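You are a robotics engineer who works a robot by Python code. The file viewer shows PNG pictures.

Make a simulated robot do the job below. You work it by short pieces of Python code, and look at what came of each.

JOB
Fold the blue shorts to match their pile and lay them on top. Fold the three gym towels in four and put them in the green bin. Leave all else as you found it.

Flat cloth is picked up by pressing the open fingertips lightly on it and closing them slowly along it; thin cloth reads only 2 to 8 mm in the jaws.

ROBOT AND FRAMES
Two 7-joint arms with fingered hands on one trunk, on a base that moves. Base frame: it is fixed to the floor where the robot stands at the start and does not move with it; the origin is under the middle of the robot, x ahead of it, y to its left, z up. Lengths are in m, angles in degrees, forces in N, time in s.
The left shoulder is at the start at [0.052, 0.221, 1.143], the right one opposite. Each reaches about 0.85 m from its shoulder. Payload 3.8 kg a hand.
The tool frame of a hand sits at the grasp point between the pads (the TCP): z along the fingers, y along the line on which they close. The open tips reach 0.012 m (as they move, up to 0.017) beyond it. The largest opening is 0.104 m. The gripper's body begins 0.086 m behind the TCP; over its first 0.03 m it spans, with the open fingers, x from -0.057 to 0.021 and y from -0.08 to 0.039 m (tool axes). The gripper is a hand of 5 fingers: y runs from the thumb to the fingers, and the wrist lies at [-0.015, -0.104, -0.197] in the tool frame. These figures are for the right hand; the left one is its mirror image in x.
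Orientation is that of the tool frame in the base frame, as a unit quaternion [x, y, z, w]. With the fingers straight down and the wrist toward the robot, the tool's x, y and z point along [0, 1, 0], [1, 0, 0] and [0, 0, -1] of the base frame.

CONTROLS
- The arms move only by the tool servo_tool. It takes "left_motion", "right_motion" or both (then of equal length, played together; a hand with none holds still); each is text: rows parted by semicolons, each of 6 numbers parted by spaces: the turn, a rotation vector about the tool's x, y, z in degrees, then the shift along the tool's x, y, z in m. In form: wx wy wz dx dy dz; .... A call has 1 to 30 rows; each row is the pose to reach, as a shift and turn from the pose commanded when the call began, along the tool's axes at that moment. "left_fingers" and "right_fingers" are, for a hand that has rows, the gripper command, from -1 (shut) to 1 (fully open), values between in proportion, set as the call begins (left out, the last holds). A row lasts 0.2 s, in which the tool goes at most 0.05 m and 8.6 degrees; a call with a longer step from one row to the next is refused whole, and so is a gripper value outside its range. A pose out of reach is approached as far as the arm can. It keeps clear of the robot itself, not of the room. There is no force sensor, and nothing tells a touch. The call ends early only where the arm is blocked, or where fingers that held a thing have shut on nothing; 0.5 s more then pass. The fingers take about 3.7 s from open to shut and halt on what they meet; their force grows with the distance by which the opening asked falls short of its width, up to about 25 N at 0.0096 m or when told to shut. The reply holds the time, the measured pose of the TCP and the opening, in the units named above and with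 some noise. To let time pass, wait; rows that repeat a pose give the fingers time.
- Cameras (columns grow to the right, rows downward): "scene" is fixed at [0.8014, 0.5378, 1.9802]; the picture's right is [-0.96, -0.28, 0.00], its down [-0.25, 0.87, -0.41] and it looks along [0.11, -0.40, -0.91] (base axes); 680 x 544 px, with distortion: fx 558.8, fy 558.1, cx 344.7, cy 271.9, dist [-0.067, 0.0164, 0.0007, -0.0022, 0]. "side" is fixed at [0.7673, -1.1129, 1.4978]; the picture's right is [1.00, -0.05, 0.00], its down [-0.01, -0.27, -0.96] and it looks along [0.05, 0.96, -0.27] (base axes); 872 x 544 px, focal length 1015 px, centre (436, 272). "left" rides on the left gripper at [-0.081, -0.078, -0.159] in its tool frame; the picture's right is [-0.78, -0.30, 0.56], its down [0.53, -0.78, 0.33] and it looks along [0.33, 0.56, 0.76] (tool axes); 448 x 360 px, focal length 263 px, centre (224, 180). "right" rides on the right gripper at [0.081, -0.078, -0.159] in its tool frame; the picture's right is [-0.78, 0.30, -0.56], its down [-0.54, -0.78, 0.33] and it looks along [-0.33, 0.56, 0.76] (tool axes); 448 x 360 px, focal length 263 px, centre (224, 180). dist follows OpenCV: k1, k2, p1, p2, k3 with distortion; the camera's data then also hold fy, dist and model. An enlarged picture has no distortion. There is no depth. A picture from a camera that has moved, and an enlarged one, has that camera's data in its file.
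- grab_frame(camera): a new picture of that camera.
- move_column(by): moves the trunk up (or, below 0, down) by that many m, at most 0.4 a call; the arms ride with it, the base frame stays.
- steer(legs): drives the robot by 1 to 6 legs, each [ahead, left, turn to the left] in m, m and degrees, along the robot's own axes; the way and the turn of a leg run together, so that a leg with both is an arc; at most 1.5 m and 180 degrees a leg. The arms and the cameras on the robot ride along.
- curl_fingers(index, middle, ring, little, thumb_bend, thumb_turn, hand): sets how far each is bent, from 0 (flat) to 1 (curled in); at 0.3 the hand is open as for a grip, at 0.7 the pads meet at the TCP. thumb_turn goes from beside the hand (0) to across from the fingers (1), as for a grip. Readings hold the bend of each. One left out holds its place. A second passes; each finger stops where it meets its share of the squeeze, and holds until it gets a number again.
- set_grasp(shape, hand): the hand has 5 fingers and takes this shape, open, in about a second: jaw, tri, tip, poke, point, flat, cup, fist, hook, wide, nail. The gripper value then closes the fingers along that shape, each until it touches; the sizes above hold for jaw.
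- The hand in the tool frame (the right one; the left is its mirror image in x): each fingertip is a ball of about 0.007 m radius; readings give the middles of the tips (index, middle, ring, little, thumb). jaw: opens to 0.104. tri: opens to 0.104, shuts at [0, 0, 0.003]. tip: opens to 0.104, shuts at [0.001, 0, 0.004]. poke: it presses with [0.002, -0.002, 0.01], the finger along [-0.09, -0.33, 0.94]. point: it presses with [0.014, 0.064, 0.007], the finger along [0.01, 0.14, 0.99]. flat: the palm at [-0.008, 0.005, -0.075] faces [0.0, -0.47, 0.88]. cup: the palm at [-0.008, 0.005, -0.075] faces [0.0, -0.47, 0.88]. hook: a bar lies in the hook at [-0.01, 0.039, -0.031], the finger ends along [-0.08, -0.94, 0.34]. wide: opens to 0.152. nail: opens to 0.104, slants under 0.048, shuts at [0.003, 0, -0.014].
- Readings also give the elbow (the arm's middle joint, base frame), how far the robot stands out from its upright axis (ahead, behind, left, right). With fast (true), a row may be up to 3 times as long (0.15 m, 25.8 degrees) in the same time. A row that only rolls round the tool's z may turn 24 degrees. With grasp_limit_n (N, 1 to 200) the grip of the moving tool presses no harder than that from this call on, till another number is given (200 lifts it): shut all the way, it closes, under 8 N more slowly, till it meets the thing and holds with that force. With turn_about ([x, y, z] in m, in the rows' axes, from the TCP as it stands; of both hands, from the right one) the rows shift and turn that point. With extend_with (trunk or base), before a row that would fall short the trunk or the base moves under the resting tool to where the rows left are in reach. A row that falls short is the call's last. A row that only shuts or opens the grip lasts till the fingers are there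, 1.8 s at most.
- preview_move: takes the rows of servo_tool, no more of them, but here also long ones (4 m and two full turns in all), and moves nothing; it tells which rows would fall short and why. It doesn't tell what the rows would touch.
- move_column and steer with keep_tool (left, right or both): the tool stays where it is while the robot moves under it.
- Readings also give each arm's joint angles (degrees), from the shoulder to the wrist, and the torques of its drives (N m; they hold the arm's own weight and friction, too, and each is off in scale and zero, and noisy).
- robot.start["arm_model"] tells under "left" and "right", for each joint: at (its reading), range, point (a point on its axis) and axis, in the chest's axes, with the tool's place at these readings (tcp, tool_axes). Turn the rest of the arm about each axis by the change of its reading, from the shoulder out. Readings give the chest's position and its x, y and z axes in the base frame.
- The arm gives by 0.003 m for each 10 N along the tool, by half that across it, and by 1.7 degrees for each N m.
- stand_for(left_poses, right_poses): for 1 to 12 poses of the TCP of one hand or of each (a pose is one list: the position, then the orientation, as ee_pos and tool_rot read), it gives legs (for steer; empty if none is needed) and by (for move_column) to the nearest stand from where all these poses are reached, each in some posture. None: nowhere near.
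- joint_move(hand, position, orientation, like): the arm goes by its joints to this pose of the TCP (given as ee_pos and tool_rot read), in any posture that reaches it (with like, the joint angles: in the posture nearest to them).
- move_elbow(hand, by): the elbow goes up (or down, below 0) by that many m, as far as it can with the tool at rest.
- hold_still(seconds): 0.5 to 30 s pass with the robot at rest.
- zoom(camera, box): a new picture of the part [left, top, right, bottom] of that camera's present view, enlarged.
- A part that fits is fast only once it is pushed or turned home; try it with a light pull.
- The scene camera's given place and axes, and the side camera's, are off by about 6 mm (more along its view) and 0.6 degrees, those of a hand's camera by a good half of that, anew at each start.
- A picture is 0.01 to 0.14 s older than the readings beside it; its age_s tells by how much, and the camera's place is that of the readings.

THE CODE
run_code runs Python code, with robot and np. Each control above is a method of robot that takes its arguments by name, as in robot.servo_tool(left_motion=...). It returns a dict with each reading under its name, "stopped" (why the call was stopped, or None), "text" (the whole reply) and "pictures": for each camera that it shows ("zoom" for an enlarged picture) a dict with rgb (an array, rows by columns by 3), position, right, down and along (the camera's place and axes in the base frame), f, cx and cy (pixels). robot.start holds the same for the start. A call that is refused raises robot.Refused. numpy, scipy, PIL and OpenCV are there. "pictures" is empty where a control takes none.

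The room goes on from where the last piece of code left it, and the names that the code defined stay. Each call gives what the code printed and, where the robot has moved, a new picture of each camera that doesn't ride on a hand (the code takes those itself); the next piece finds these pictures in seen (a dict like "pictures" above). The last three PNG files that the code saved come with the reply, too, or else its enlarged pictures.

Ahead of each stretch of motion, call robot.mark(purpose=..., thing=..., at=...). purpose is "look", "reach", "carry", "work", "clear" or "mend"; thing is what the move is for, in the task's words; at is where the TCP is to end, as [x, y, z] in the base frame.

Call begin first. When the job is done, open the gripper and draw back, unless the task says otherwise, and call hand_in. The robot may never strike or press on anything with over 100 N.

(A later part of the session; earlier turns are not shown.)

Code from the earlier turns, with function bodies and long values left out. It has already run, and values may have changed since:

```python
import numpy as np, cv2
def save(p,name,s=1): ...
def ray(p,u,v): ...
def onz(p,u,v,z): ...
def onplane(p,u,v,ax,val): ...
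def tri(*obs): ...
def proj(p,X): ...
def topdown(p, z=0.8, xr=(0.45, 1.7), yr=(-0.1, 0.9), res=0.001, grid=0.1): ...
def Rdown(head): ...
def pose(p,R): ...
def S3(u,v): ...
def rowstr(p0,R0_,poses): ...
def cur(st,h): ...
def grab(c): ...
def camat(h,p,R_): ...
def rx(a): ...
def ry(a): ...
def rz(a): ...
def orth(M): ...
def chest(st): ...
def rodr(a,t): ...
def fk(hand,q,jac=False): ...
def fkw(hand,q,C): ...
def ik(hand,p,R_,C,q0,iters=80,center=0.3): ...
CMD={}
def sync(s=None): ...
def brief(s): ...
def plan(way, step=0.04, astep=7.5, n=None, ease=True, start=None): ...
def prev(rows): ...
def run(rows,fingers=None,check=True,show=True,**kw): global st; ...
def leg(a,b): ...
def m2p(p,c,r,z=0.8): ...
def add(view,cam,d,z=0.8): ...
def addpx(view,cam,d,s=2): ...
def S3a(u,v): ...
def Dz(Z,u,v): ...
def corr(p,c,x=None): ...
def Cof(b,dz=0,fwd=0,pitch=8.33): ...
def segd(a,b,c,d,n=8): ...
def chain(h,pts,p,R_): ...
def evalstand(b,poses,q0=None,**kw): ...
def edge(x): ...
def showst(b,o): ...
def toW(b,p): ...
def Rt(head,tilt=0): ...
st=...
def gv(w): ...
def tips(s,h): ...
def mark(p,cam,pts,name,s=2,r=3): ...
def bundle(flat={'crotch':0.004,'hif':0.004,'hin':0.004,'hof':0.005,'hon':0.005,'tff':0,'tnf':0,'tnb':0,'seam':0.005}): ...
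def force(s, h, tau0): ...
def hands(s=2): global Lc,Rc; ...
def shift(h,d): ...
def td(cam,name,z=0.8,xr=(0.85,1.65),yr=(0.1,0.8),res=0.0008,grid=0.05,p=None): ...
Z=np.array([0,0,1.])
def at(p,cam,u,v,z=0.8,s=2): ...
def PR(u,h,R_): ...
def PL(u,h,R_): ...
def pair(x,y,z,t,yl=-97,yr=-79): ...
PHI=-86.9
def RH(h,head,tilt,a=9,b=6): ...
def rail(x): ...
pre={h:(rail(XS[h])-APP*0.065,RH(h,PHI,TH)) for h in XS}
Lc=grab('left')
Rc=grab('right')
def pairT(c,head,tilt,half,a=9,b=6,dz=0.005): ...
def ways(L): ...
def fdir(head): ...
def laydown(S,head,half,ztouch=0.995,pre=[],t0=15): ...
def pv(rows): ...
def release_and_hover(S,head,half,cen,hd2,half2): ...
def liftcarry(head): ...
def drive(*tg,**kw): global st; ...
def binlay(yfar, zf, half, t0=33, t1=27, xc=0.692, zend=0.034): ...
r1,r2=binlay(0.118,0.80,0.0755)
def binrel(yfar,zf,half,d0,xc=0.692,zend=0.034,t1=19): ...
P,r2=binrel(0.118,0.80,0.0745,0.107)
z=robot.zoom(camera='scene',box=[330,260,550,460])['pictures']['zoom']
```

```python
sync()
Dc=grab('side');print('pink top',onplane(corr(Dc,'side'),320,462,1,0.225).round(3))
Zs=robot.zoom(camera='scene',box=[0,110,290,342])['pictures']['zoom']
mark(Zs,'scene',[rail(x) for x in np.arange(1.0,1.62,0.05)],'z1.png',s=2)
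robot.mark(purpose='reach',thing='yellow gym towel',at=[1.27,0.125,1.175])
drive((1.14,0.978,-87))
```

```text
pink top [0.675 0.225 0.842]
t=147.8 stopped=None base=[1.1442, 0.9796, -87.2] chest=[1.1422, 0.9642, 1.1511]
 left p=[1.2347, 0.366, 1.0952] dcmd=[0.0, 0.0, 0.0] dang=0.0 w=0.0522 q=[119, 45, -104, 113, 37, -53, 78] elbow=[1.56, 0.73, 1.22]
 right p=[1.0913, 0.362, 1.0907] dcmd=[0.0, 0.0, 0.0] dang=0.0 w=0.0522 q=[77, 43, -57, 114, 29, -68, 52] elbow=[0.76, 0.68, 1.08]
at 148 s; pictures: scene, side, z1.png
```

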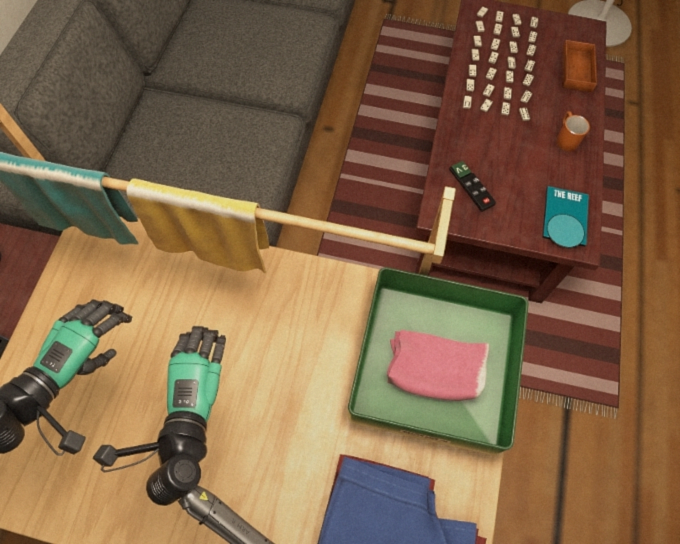

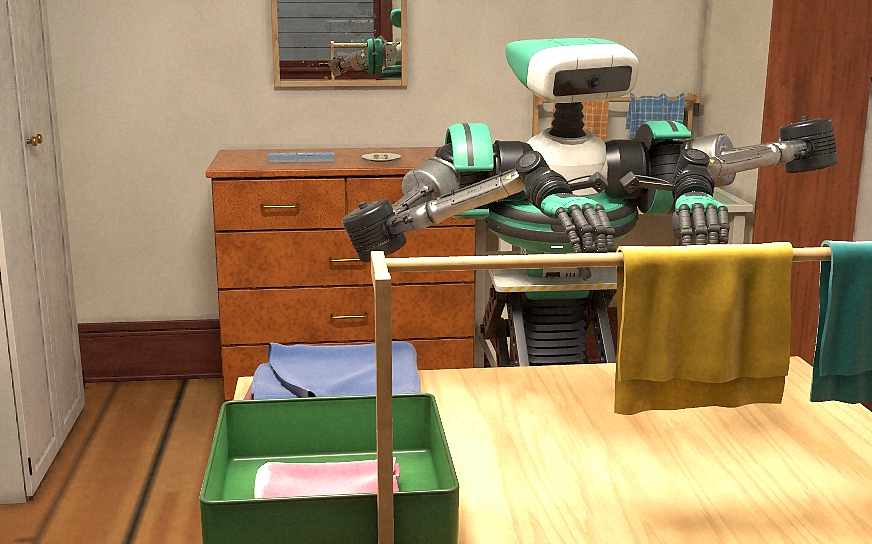

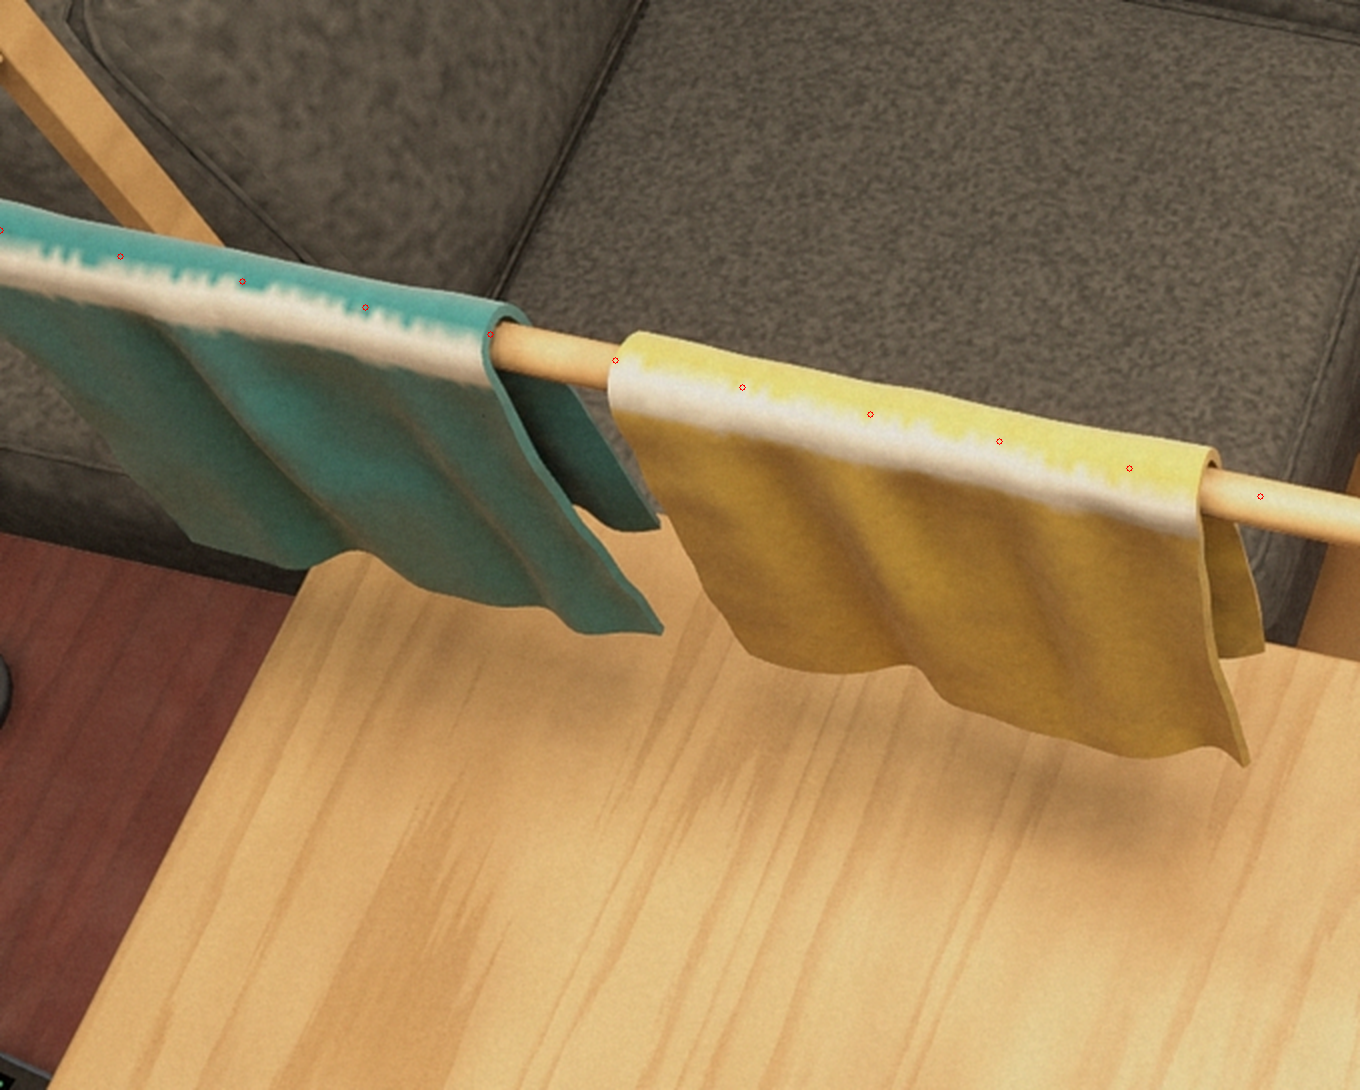

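```python
TH=77;APP=Rt(PHI,TH)[:,2];UPV=Rt(PHI,TH)[:,1]
OFF={'left':np.array([0,0.001,0.006]),'right':np.array([0,0.001,0.003])}
XS={'left':1.270,'right':1.098}
def rail_pre():
    global pre
    pre={h:(rail(XS[h])+OFF[h]-APP*0.055,RH(h,PHI,TH)) for h in XS}
    mid={h:((CMD[h][0]+pre[h][0])/2+np.array([0,0.0,0.012]),RH(h,PHI,56,8,9)) for h in XS}
    rows=plan({h:[mid[h],pre[h]] for h in XS})
    full={h:rows[h]+[(rail(XS[h])+OFF[h]-APP*0.025,pre[h][1]),(rail(XS[h])+OFF[h]+APP*0.002,pre[h][1])] for h in XS}
    t=prev(full);print(len(rows['left']),t)
    assert 'short' not in t
    return rows
def rail_look():
    global Lc,Rc
    Lc=grab('left');Rc=grab('right')
    for h,p,n in(('left',Lc,'l.png'),('right',Rc,'r.png')):
        o=OFF[h]*np.array([0,1,1]) if h=='left' else np.zeros(3)
        mark(p,h,[rail(x)+o+Z*dz for x in np.arange(XS['right']-0.1,XS['left']+0.1,0.01) for dz in(0,0.016)],n,r=2)
rows=rail_pre()
run(rows,check=False)
rail_look()
```

```text
7 every row is in reach
t=150.4 stopped=None base=[1.1446, 0.9796, -87.2] chest=[1.1441, 0.9641, 1.1505]
 left p=[1.2681, 0.1786, 1.1868] dcmd=[1.0, -0.4, -0.6] dang=0.1 w=0.0518 q=[98, 28, -91, 68, -44, -38, 124] elbow=[1.49, 0.67, 1.14]
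 right p=[1.096, 0.1695, 1.1846] dcmd=[0.9, -0.2, 0.2] dang=0.2 w=0.0522 q=[66, 12, -32, 68, -54, -13, 81] elbow=[0.89, 0.65, 1.01]
at 150 s; pictures: scene, side, l.png, r.png
```

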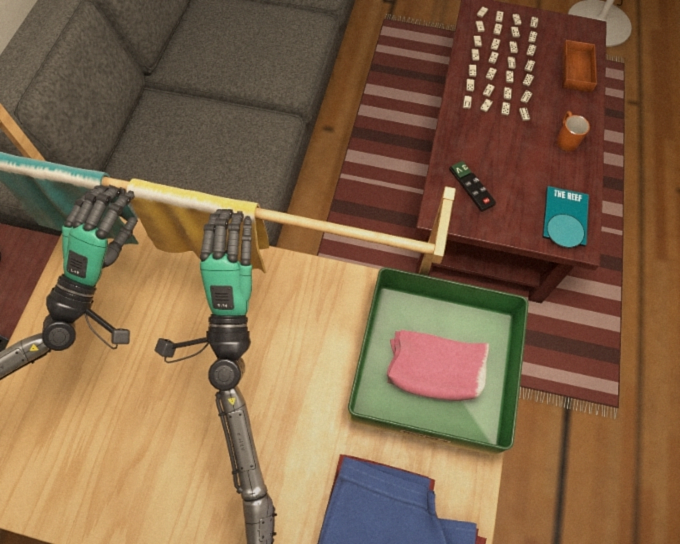

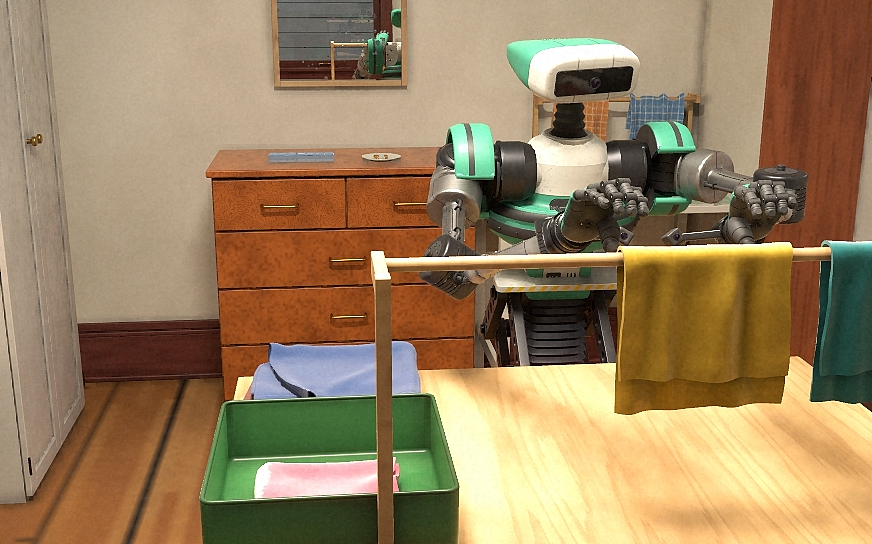

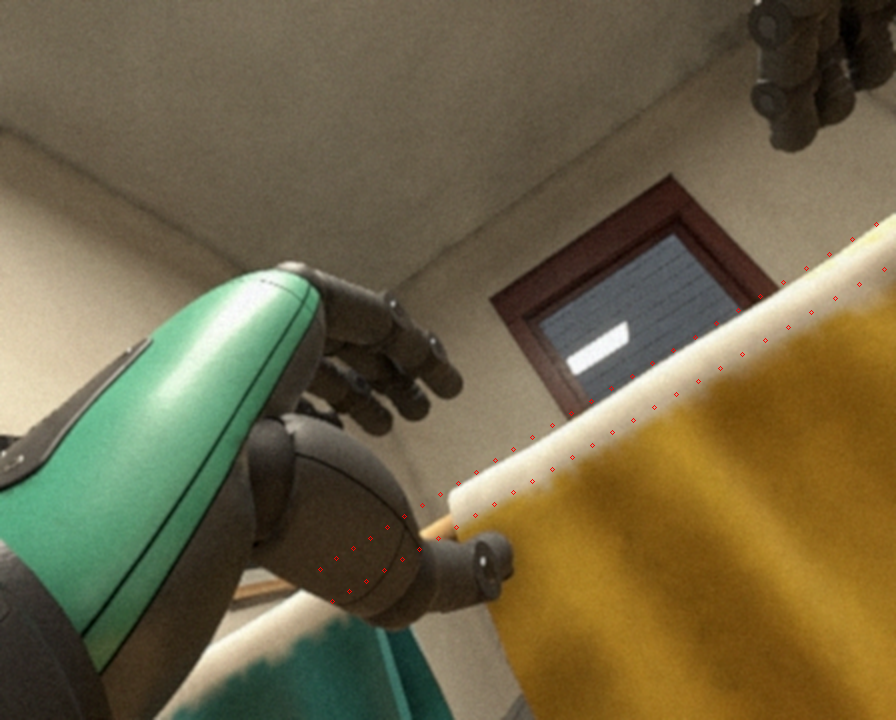

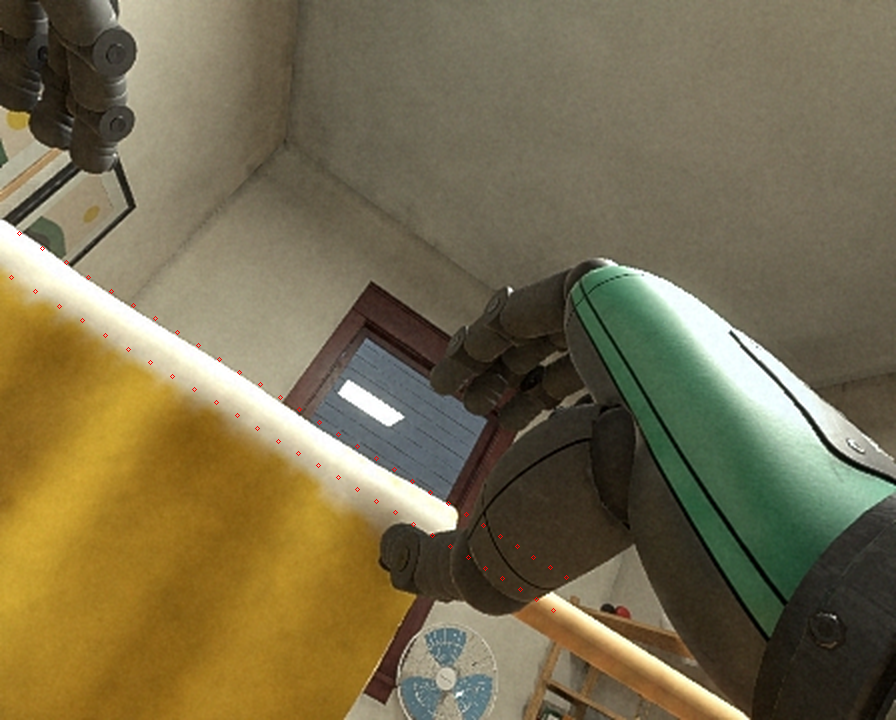

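```python
def gap(s,h):
    t=np.array(s[h+'_fingertips']);return round(float(np.linalg.norm(t[0]-t[4])-0.014),4)
def rail_pinch(name):
    rows=plan({h:[(rail(XS[h])+OFF[h]-APP*0.002,pre[h][1])] for h in XS},n=4)
    run(rows,show=False)
    robot.mark(purpose='work',thing=name,at=[float(v) for v in rail(XS['left'])-APP*0.03])
    run({h:[CMD[h]] for h in XS},fingers={'left':-1,'right':-1},check=False,grasp_limit_n=8)
    for h in('left','right'): print(h,st[h+'_fingertips'],gap(st,h))
    assert all(gap(st,h)>0.012 for h in XS),'rail not between the tips'
    ds=np.array([0.003,0.006,0.009,0.012,0.0145,0.017,0.019,0.021,0.023,0.026])
    run({h:[shift(h,-APP*d-UPV*0.002*d/0.025) for d in ds] for h in XS},check=False)
    for h in('left','right'): print(h,st[h+'_fingertips'],gap(st,h))
rail_pinch('yellow gym towel')
hands()
```

```text
t=154.8 stopped=None base=[1.1446, 0.9796, -87.2] chest=[1.144, 0.9652, 1.1507]
 left p=[1.271, 0.1279, 1.1768] dcmd=[1.1, 0.5, 1.4] dang=0.1 w=0.0100 q=[96, 15, -92, 42, -60, -31, 143] elbow=[1.43, 0.65, 1.14]
 right p=[1.0983, 0.119, 1.1759] dcmd=[0.4, 0.8, 3.5] dang=0.4 w=0.0063 q=[79, 8, -43, 42, -105, -15, 141] elbow=[0.92, 0.63, 1.07]
left [[-0.0068, 0.0128, 0.0057], [0.0115, 0.0097, 0.0049], [0.0283, 0.0048, -0.0001], [0.0437, 0.0032, -0.0117], [-0.0004, -0.0264, 0.0041]] 0.0258
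right [[0.0075, 0.0089, 0.005], [-0.0119, 0.0052, 0.0064], [-0.029, 0.0027, 0.0022], [-0.0427, 0.002, -0.0118], [0.0001, -0.0291, 0.0046]] 0.0247
t=157.3 stopped=None base=[1.1446, 0.9796, -87.2] chest=[1.1442, 0.9644, 1.1511]
 left p=[1.2702, 0.1525, 1.1797] dcmd=[1.7, -0.7, 0.4] dang=0.1 w=0.0026 q=[96, 22, -90, 57, -52, -34, 132] elbow=[1.46, 0.66, 1.13]
 right p=[1.0974, 0.144, 1.1772] dcmd=[0.9, 0.1, 0.9] dang=0.2 w=0.0000 q=[72, 10, -36, 56, -80, -12, 109] elbow=[0.9, 0.64, 1.04]
left [[-0.006, 0.0038, 0.0044], [0.0109, 0.003, 0.0044], [0.0267, 0.0016, 0.0005], [0.0419, 0.0025, -0.0119], [-0.0009, -0.0149, 0.0033]] 0.0054
right [[0.0061, 0.0013, 0.0039], [-0.0115, 0.0005, 0.0039], [-0.0266, -0.0014, -0.0004], [-0.0427, 0.002, -0.0118], [0.0007, -0.0179, 0.0032]] 0.006
at 157 s; pictures: scene, side, l.png, r.png
```

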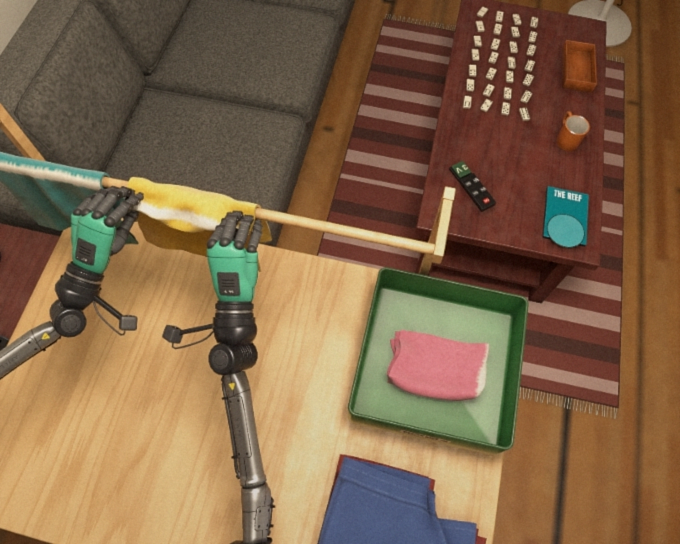

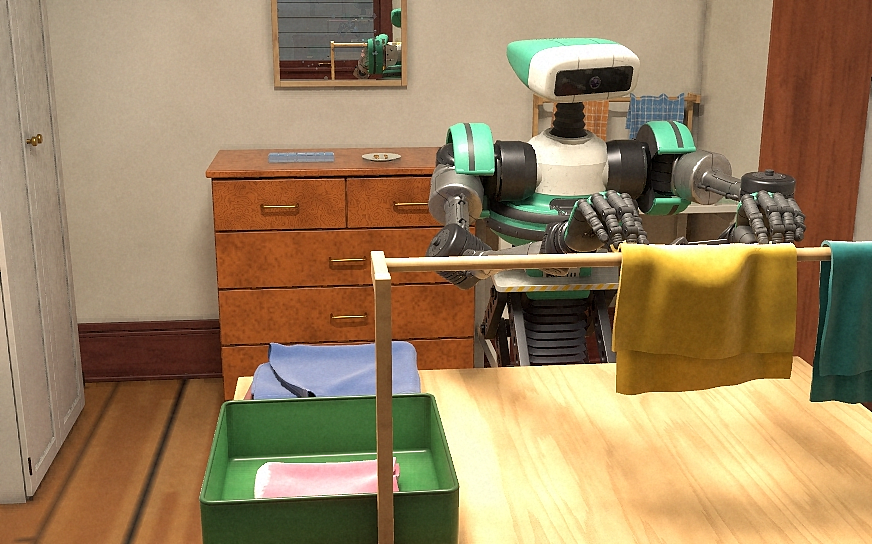

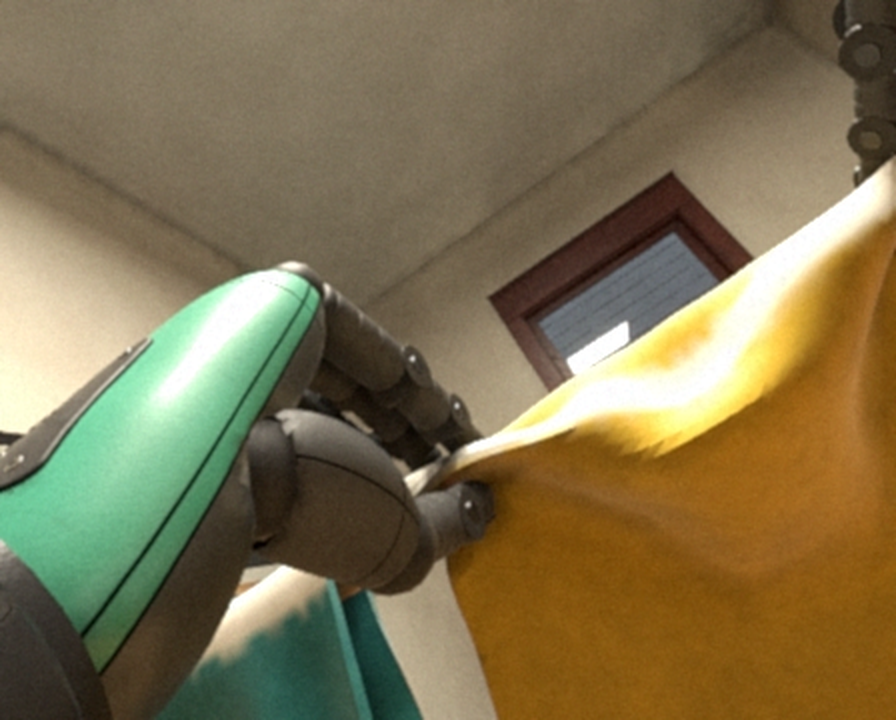

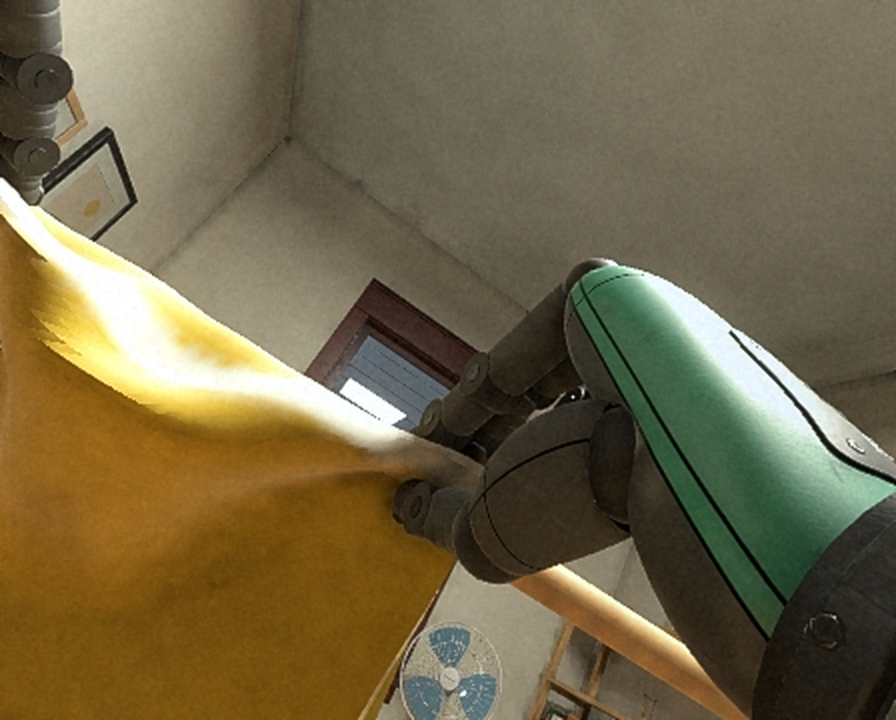

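```python
def pull_and_lay(half):
    b=st['robot x, y, heading'];c0=(CMD['left'][0]+CMD['right'][0])/2;c0[2]=0;bk=-fdir(PHI)
    S=toW(b,[0.541,0.12,0]);hd=b[2]+44.8;f=fdir(hd)
    W=[pairT(c0+bk*0.06+Z*1.215,PHI,63,half-0.002),pairT(c0+bk*0.15+Z*1.235,PHI,44,half),pairT(c0+bk*0.21+np.array([0.03,0,1.2]),PHI+6,29,half),
       pairT(S+f*0.05+np.array([-0.03,-0.03,1.095]),hd-17,16,half)]
    return laydown(S,hd,half,ztouch=0.993,pre=W),S,hd
HALF=0.0905
rows,SP,HD=pull_and_lay(HALF)
print(len(rows['left']),SP,HD,prev(rows))
```

```text
28 [1.29088446 0.44510785 0.        ] -42.400000000000006 every row is in reach
at 160 s; pictures: scene, side
```

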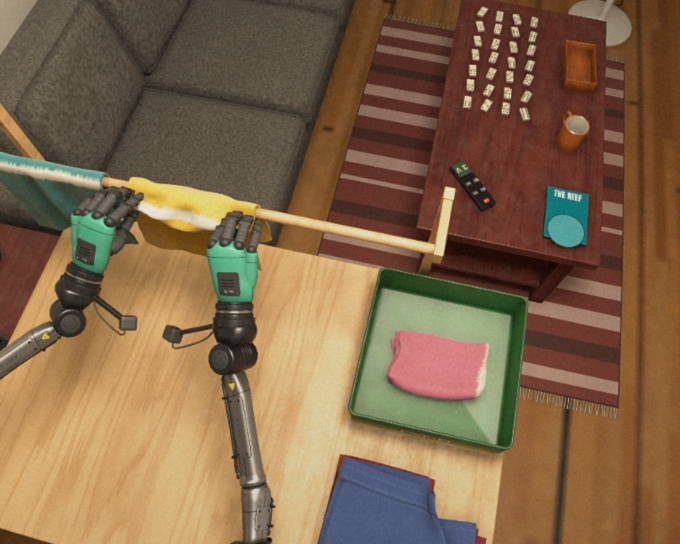

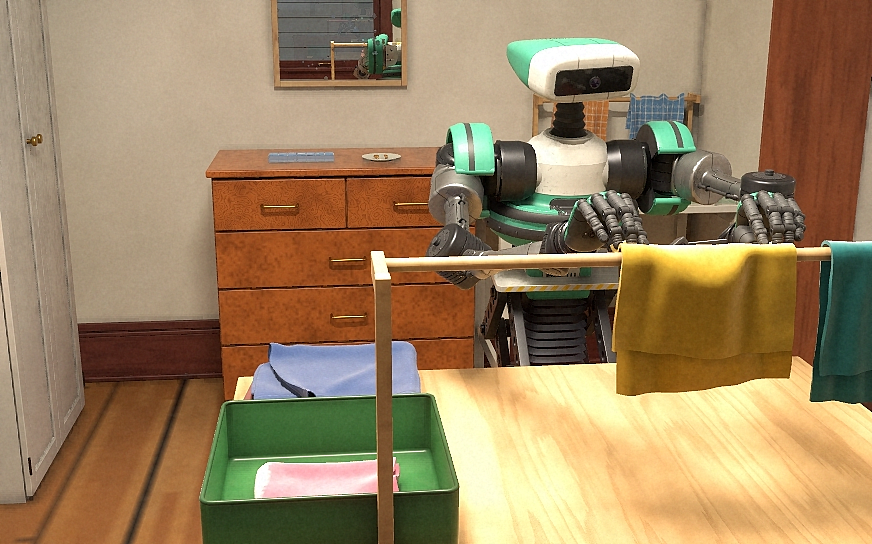

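```python
robot.mark(purpose='work',thing='yellow gym towel',at=[float(v) for v in rows['left'][-1][0]])
run(rows,fingers={'left':-1,'right':-1},grasp_limit_n=200,check=False)
hands();td('scene','t1.png',z=0.803,xr=(1.0,1.55),yr=(0.2,0.7),res=0.0006)
```

```text
t=165.8 stopped=None base=[1.1446, 0.9796, -87.2] chest=[1.1443, 0.9642, 1.1508]
 left p=[1.2991, 0.5599, 0.8368] dcmd=[0.4, -0.6, -0.2] dang=0.1 w=0.0000 q=[103, 19, -133, 127, 32, -115, 156] elbow=[1.46, 0.66, 1.15]
 right p=[1.1773, 0.4272, 0.832] dcmd=[0.6, 0.4, 0.0] dang=0.4 w=0.0000 q=[56, 42, -70, 97, 77, -17, -14] elbow=[0.76, 0.72, 1.0]
at 166 s; pictures: scene, side, l.png, r.png, t1.png
```

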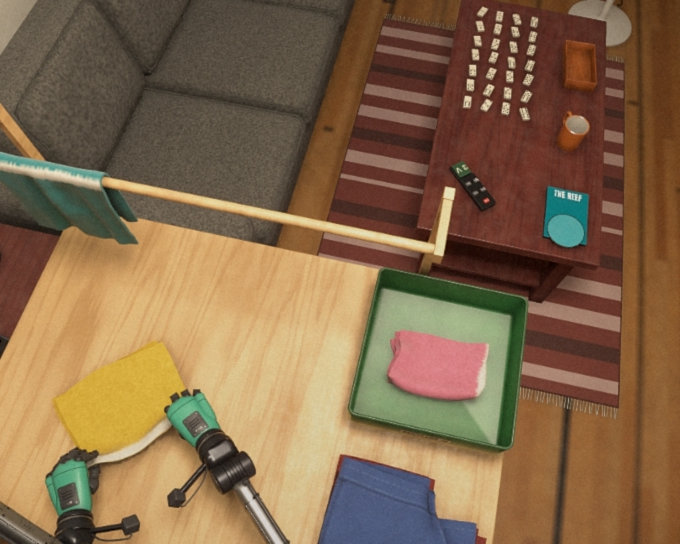

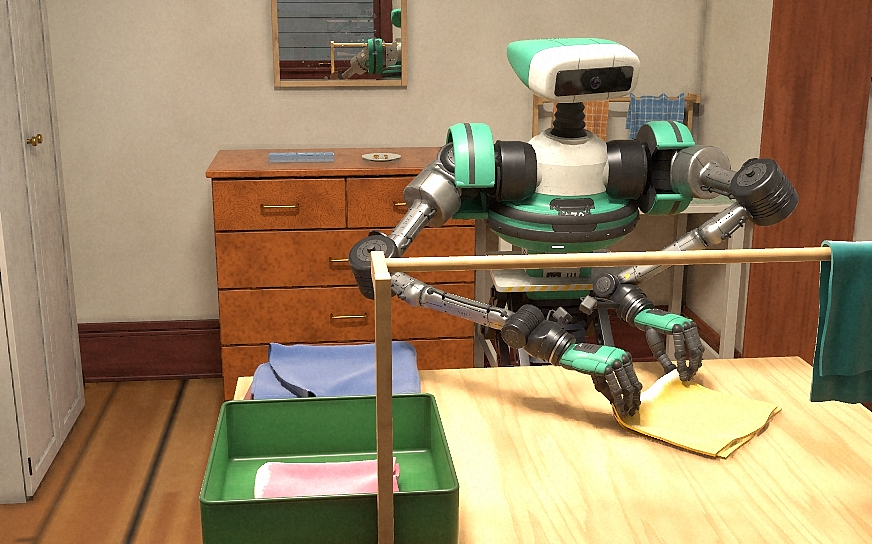

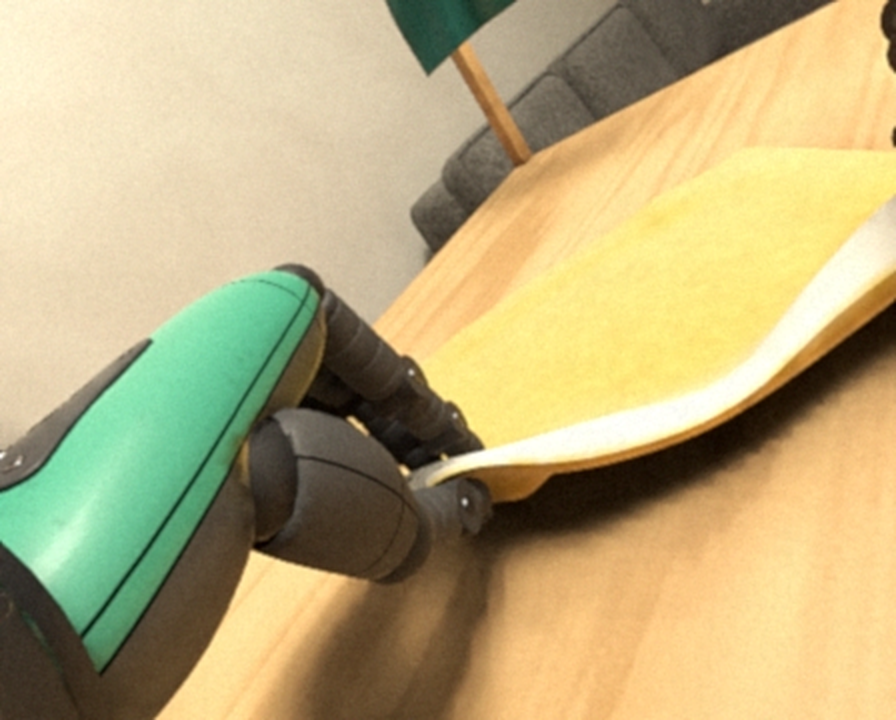

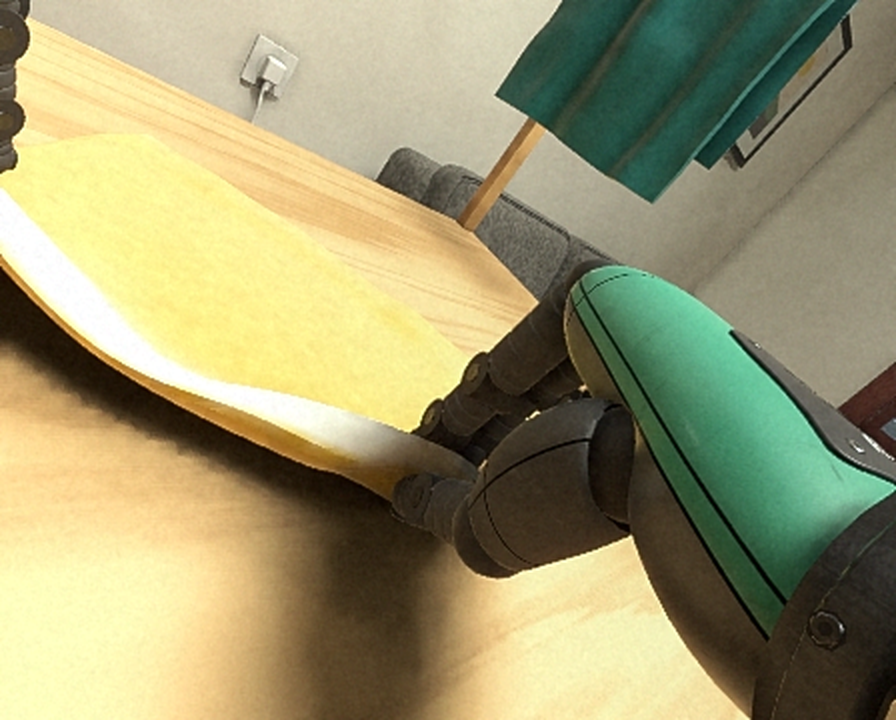

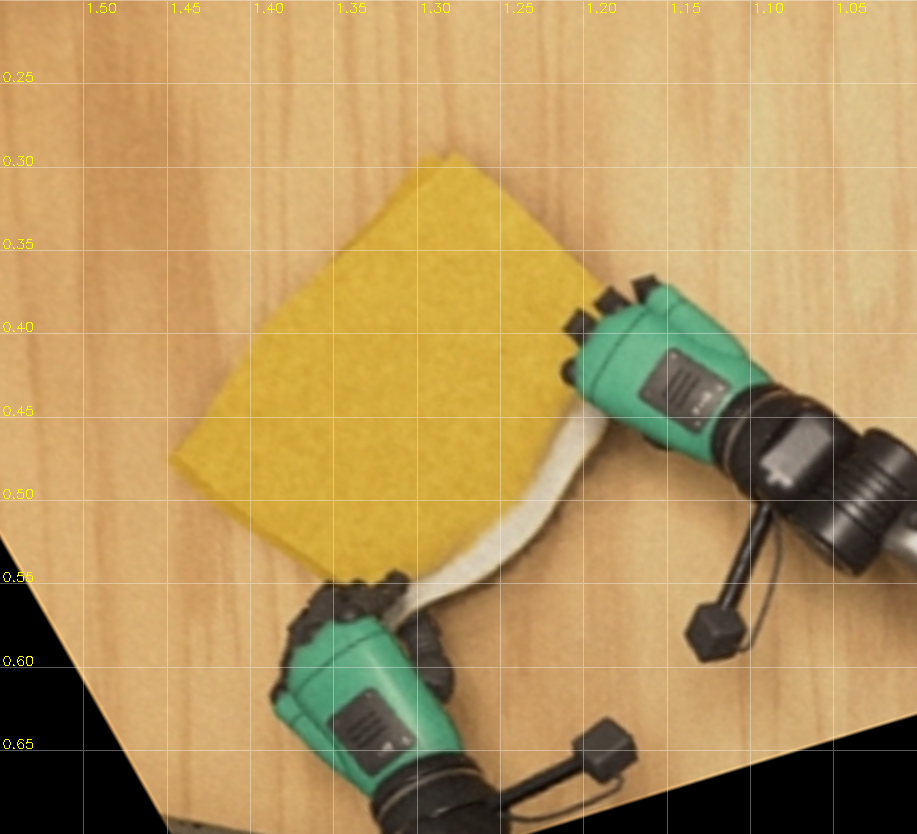

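```python
HD2=-130.5;far=np.array([1.364,0.383,0]);cen=far-fdir(HD2+90)*0.1035
rows=release_and_hover(SP,HD,HALF,cen,HD2,0.076)
robot.mark(purpose='reach',thing='yellow gym towel',at=[float(v) for v in rows['left'][-1][0]])
run(rows,fingers={'left':gv(0.056),'right':gv(0.056)})
def tdtips(name,xr,yr=(0.2,0.7),res=0.0006,z=0.805,cam='scene',p=None):
    p=p or grab(cam);q=corr(p,cam);q['cx']=q['cx']-0.5;q['cy']=q['cy']-0.5
    im=topdown(q,z=z,xr=xr,yr=yr,res=res,grid=0.05)
    for h in('left','right'):
        for X in tips(st,h)[[0,1,2,4]]: cv2.circle(im,(int((xr[1]-X[0])/res),int((X[1]-yr[0])/res)),int(0.007/res),(255,0,0),1)
    save(im,name)
tdtips('t1.png',(1.0,1.55));tdtips('t2.png',(1.0,1.55),cam='right');tdtips('t3.png',(1.0,1.55),cam='side',z=0.808)
```

```text
t=170.7 stopped=None base=[1.1446, 0.9796, -87.2] chest=[1.1445, 0.964, 1.1513]
 left p=[1.343, 0.3997, 0.8646] dcmd=[-0.1, -1.2, -0.4] dang=0.5 w=0.0559 q=[100, 48, -108, 80, 124, -44, -40] elbow=[1.58, 0.73, 1.15]
 right p=[1.2276, 0.4999, 0.861] dcmd=[0.1, 0.3, 1.0] dang=0.0 w=0.0555 q=[70, 9, -79, 98, 25, -108, 106] elbow=[0.92, 0.65, 1.01]
at 171 s; pictures: scene, side, t1.png, t2.png, t3.png
```

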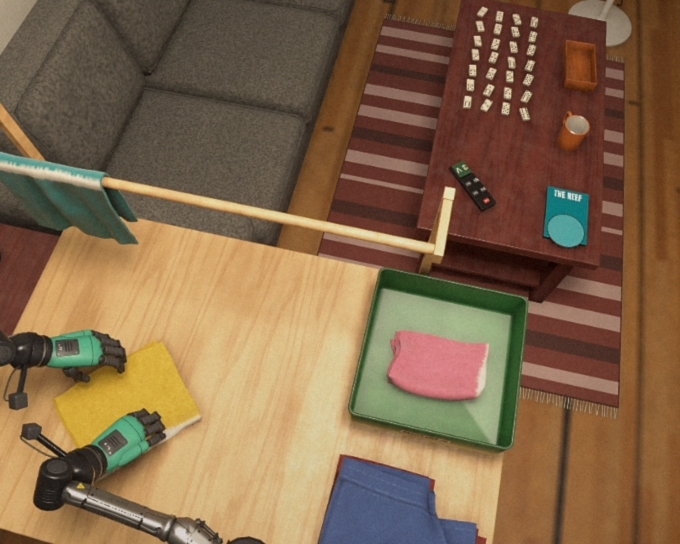

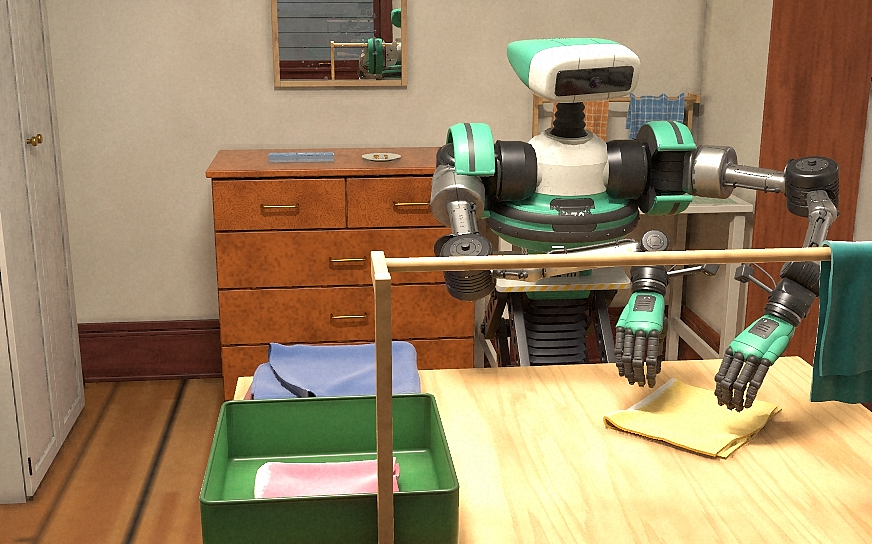

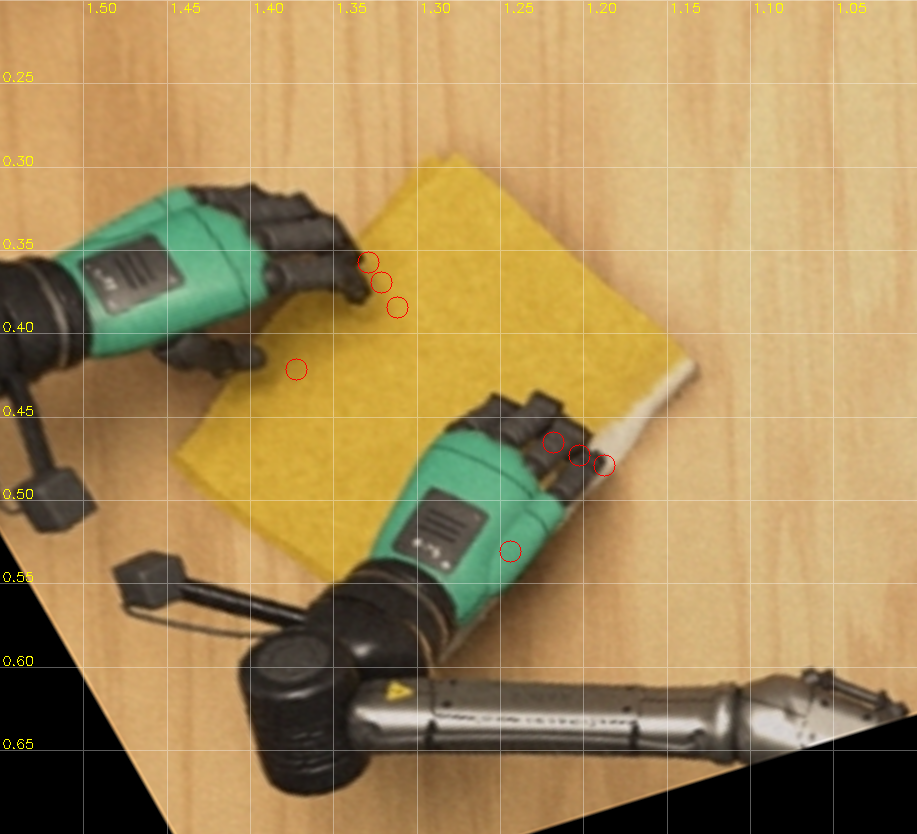

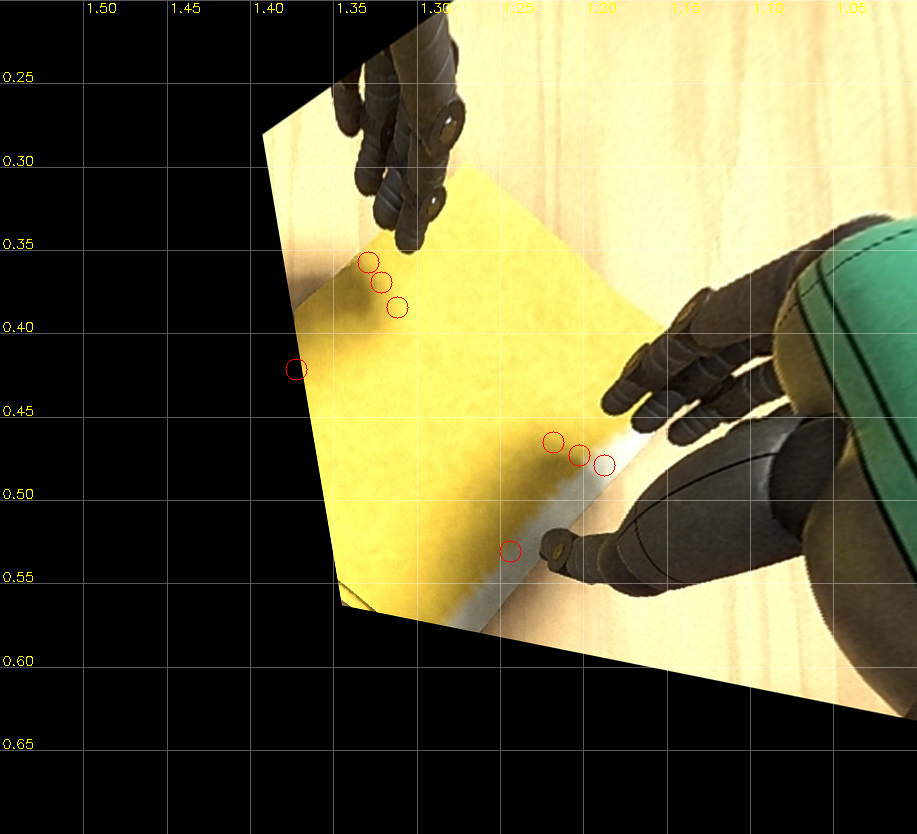

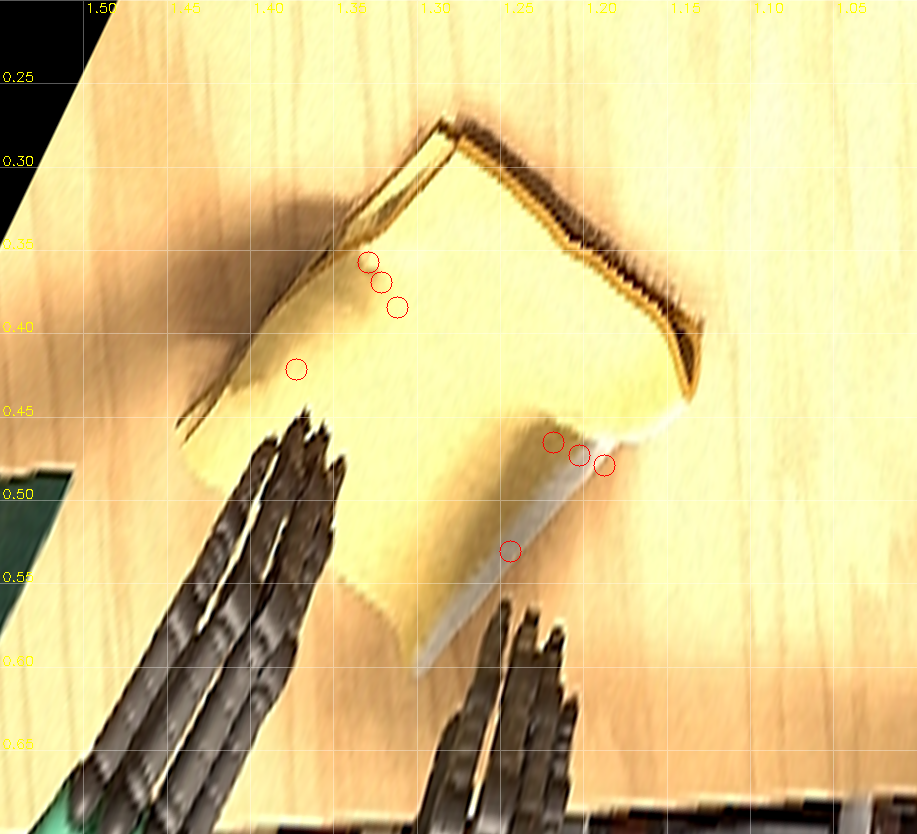

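```python
def press_close(dl,dr,name,zl=0.8165,zr=0.8105):
    tl=CMD['left'][0]+dl;tl[2]=zl;tr=CMD['right'][0]+dr;tr[2]=zr
    run(plan({'left':[(tl,CMD['left'][1])],'right':[(tr,CMD['right'][1])]},n=4))
    g={h:cur(st,h)[0][2]-CMD[h][0][2] for h in CMD}
    assert all(v>0.0015 for v in g.values()),'no touch yet'
    robot.mark(purpose='work',thing=name,at=[float(v) for v in CMD['left'][0]+Z*0.2])
    adj={h:float(np.clip(g[h]-0.004,-0.002,0.003)) if abs(g[h]-0.004)>0.0012 else 0.0 for h in g};print(adj)
    run({h:[shift(h,[0,0,adj[h]])]*2 for h in('left','right')},fingers={'left':-1,'right':-1},check=False)
    for h in('left','right'): print(h,st[h+'_fingertips'],gap(st,h))
f=fdir(HD2+90)
press_close(f*0.002,f*0.003,'yellow gym towel')
hands()
```

```text
t=172.0 stopped=None base=[1.1446, 0.9797, -87.2] chest=[1.1436, 0.9664, 1.1516]
 left p=[1.3448, 0.3987, 0.8202] dcmd=[0.2, -0.9, 3.7] dang=0.2 w=0.0562 q=[94, 46, -107, 76, 123, -41, -44] elbow=[1.57, 0.72, 1.12]
 right p=[1.2305, 0.4982, 0.8143] dcmd=[0.7, 0.6, 3.8] dang=0.2 w=0.0559 q=[67, 8, -83, 94, 22, -103, 108] elbow=[0.92, 0.66, 1.0]
{'left': 0.0, 'right': 0.0}
t=175.5 stopped=None base=[1.1446, 0.9796, -87.2] chest=[1.1438, 0.9662, 1.1514]
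 left p=[1.3431, 0.399, 0.8212] dcmd=[-1.5, -0.6, 4.7] dang=0.6 w=0.0000 q=[94, 46, -107, 77, 123, -41, -44] elbow=[1.57, 0.72, 1.12]
 right p=[1.2321, 0.4974, 0.8164] dcmd=[2.3, -0.2, 5.9] dang=0.4 w=0.0000 q=[68, 8, -83, 94, 22, -103, 108] elbow=[0.93, 0.66, 1.0]
left [[-0.0076, 0.0025, 0.0035], [0.0086, 0.0036, 0.0039], [0.0271, 0.0, 0.0001], [0.0425, 0.0025, -0.0113], [-0.0025, -0.0153, 0.0026]] 0.0045
right [[0.0048, 0.0056, 0.0049], [-0.0112, 0.0072, 0.0042], [-0.028, 0.0004, 0.0001], [-0.042, 0.0014, -0.0123], [-0.0001, -0.0133, 0.0029]] 0.0056
at 176 s; pictures: scene, side, l.png, r.png
```

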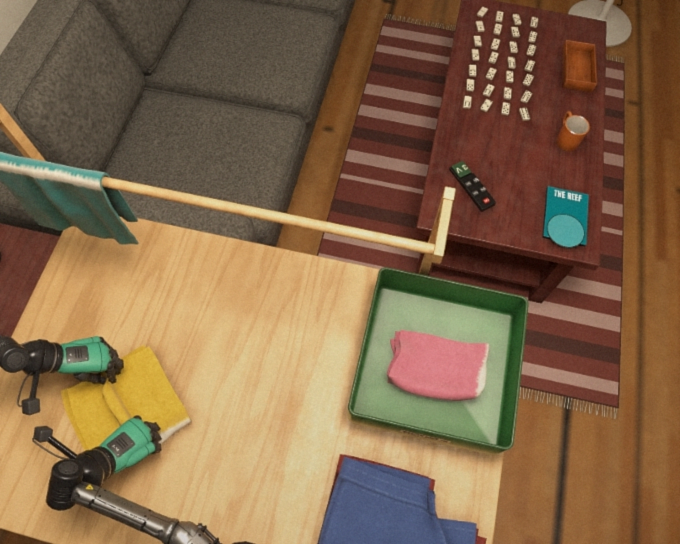

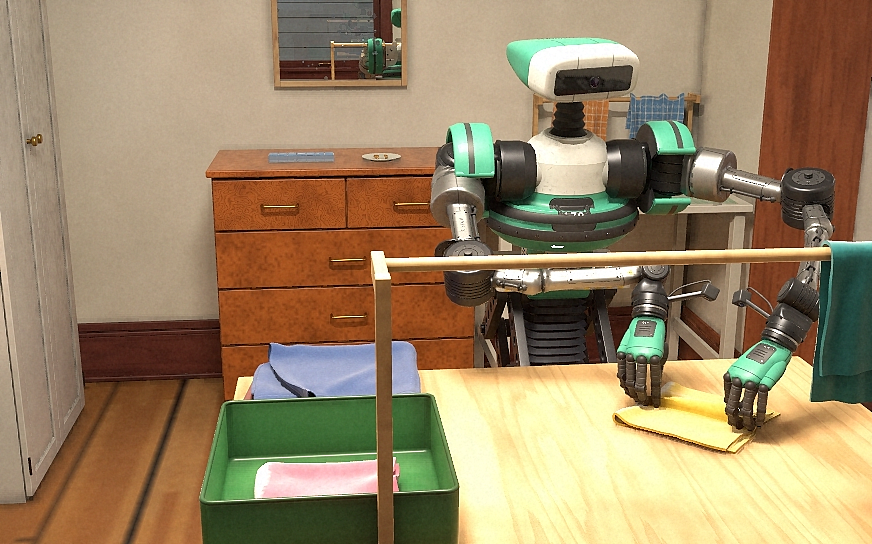

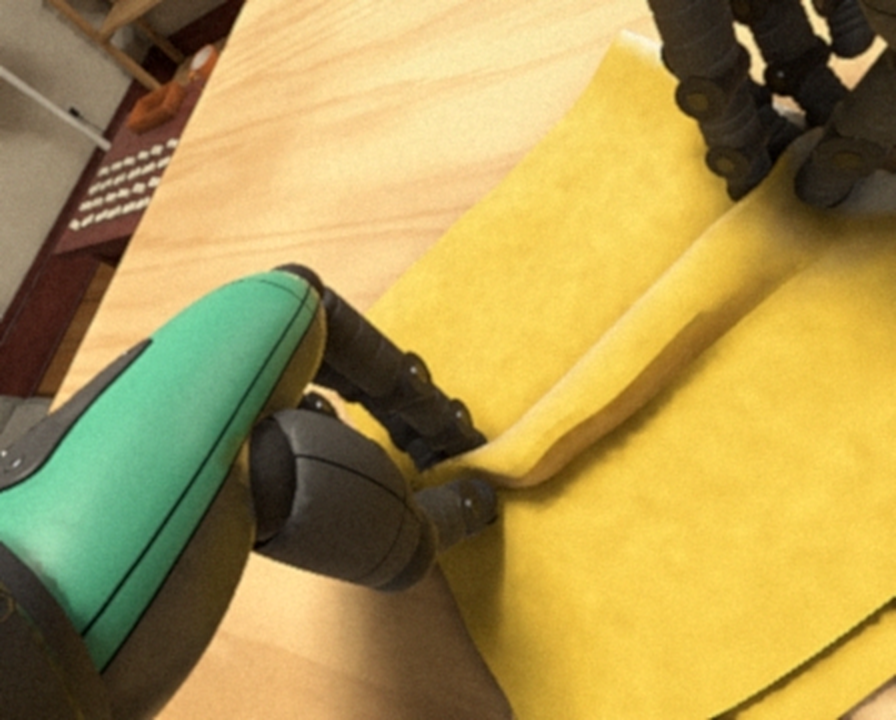

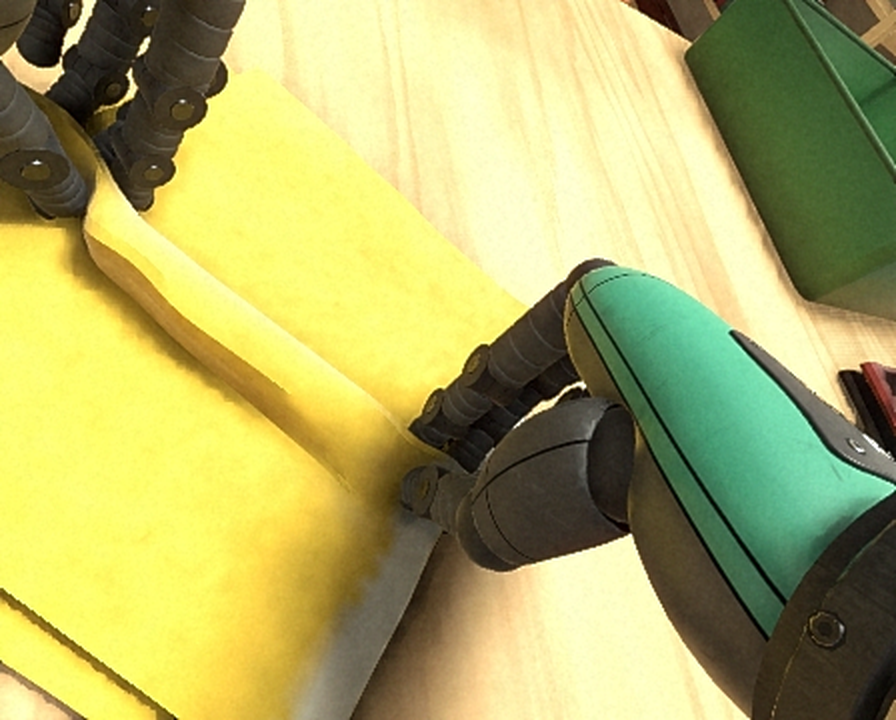

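```python
rows,HALF=liftcarry(HD2)
robot.mark(purpose='carry',thing='yellow gym towel',at=[0.77,0.21,0.86])
run(rows)
hands();z=robot.zoom(camera='side',box=[520,230,800,450])['pictures']['zoom'];save(z,'z1.png')
```

```text
t=178.7 stopped=None base=[1.1446, 0.9796, -87.2] chest=[1.144, 0.9641, 1.1514]
 left p=[1.2496, 0.3836, 1.0193] dcmd=[-1.7, -0.5, -0.7] dang=0.2 w=0.0000 q=[132, 39, -123, 105, 68, -42, 72] elbow=[1.54, 0.73, 1.27]
 right p=[1.0995, 0.378, 1.0163] dcmd=[3.0, 1.5, 1.3] dang=0.4 w=0.0000 q=[88, 43, -71, 106, 52, -68, 55] elbow=[0.76, 0.68, 1.11]
at 180 s; pictures: scene, side, l.png, r.png, z1.png
```

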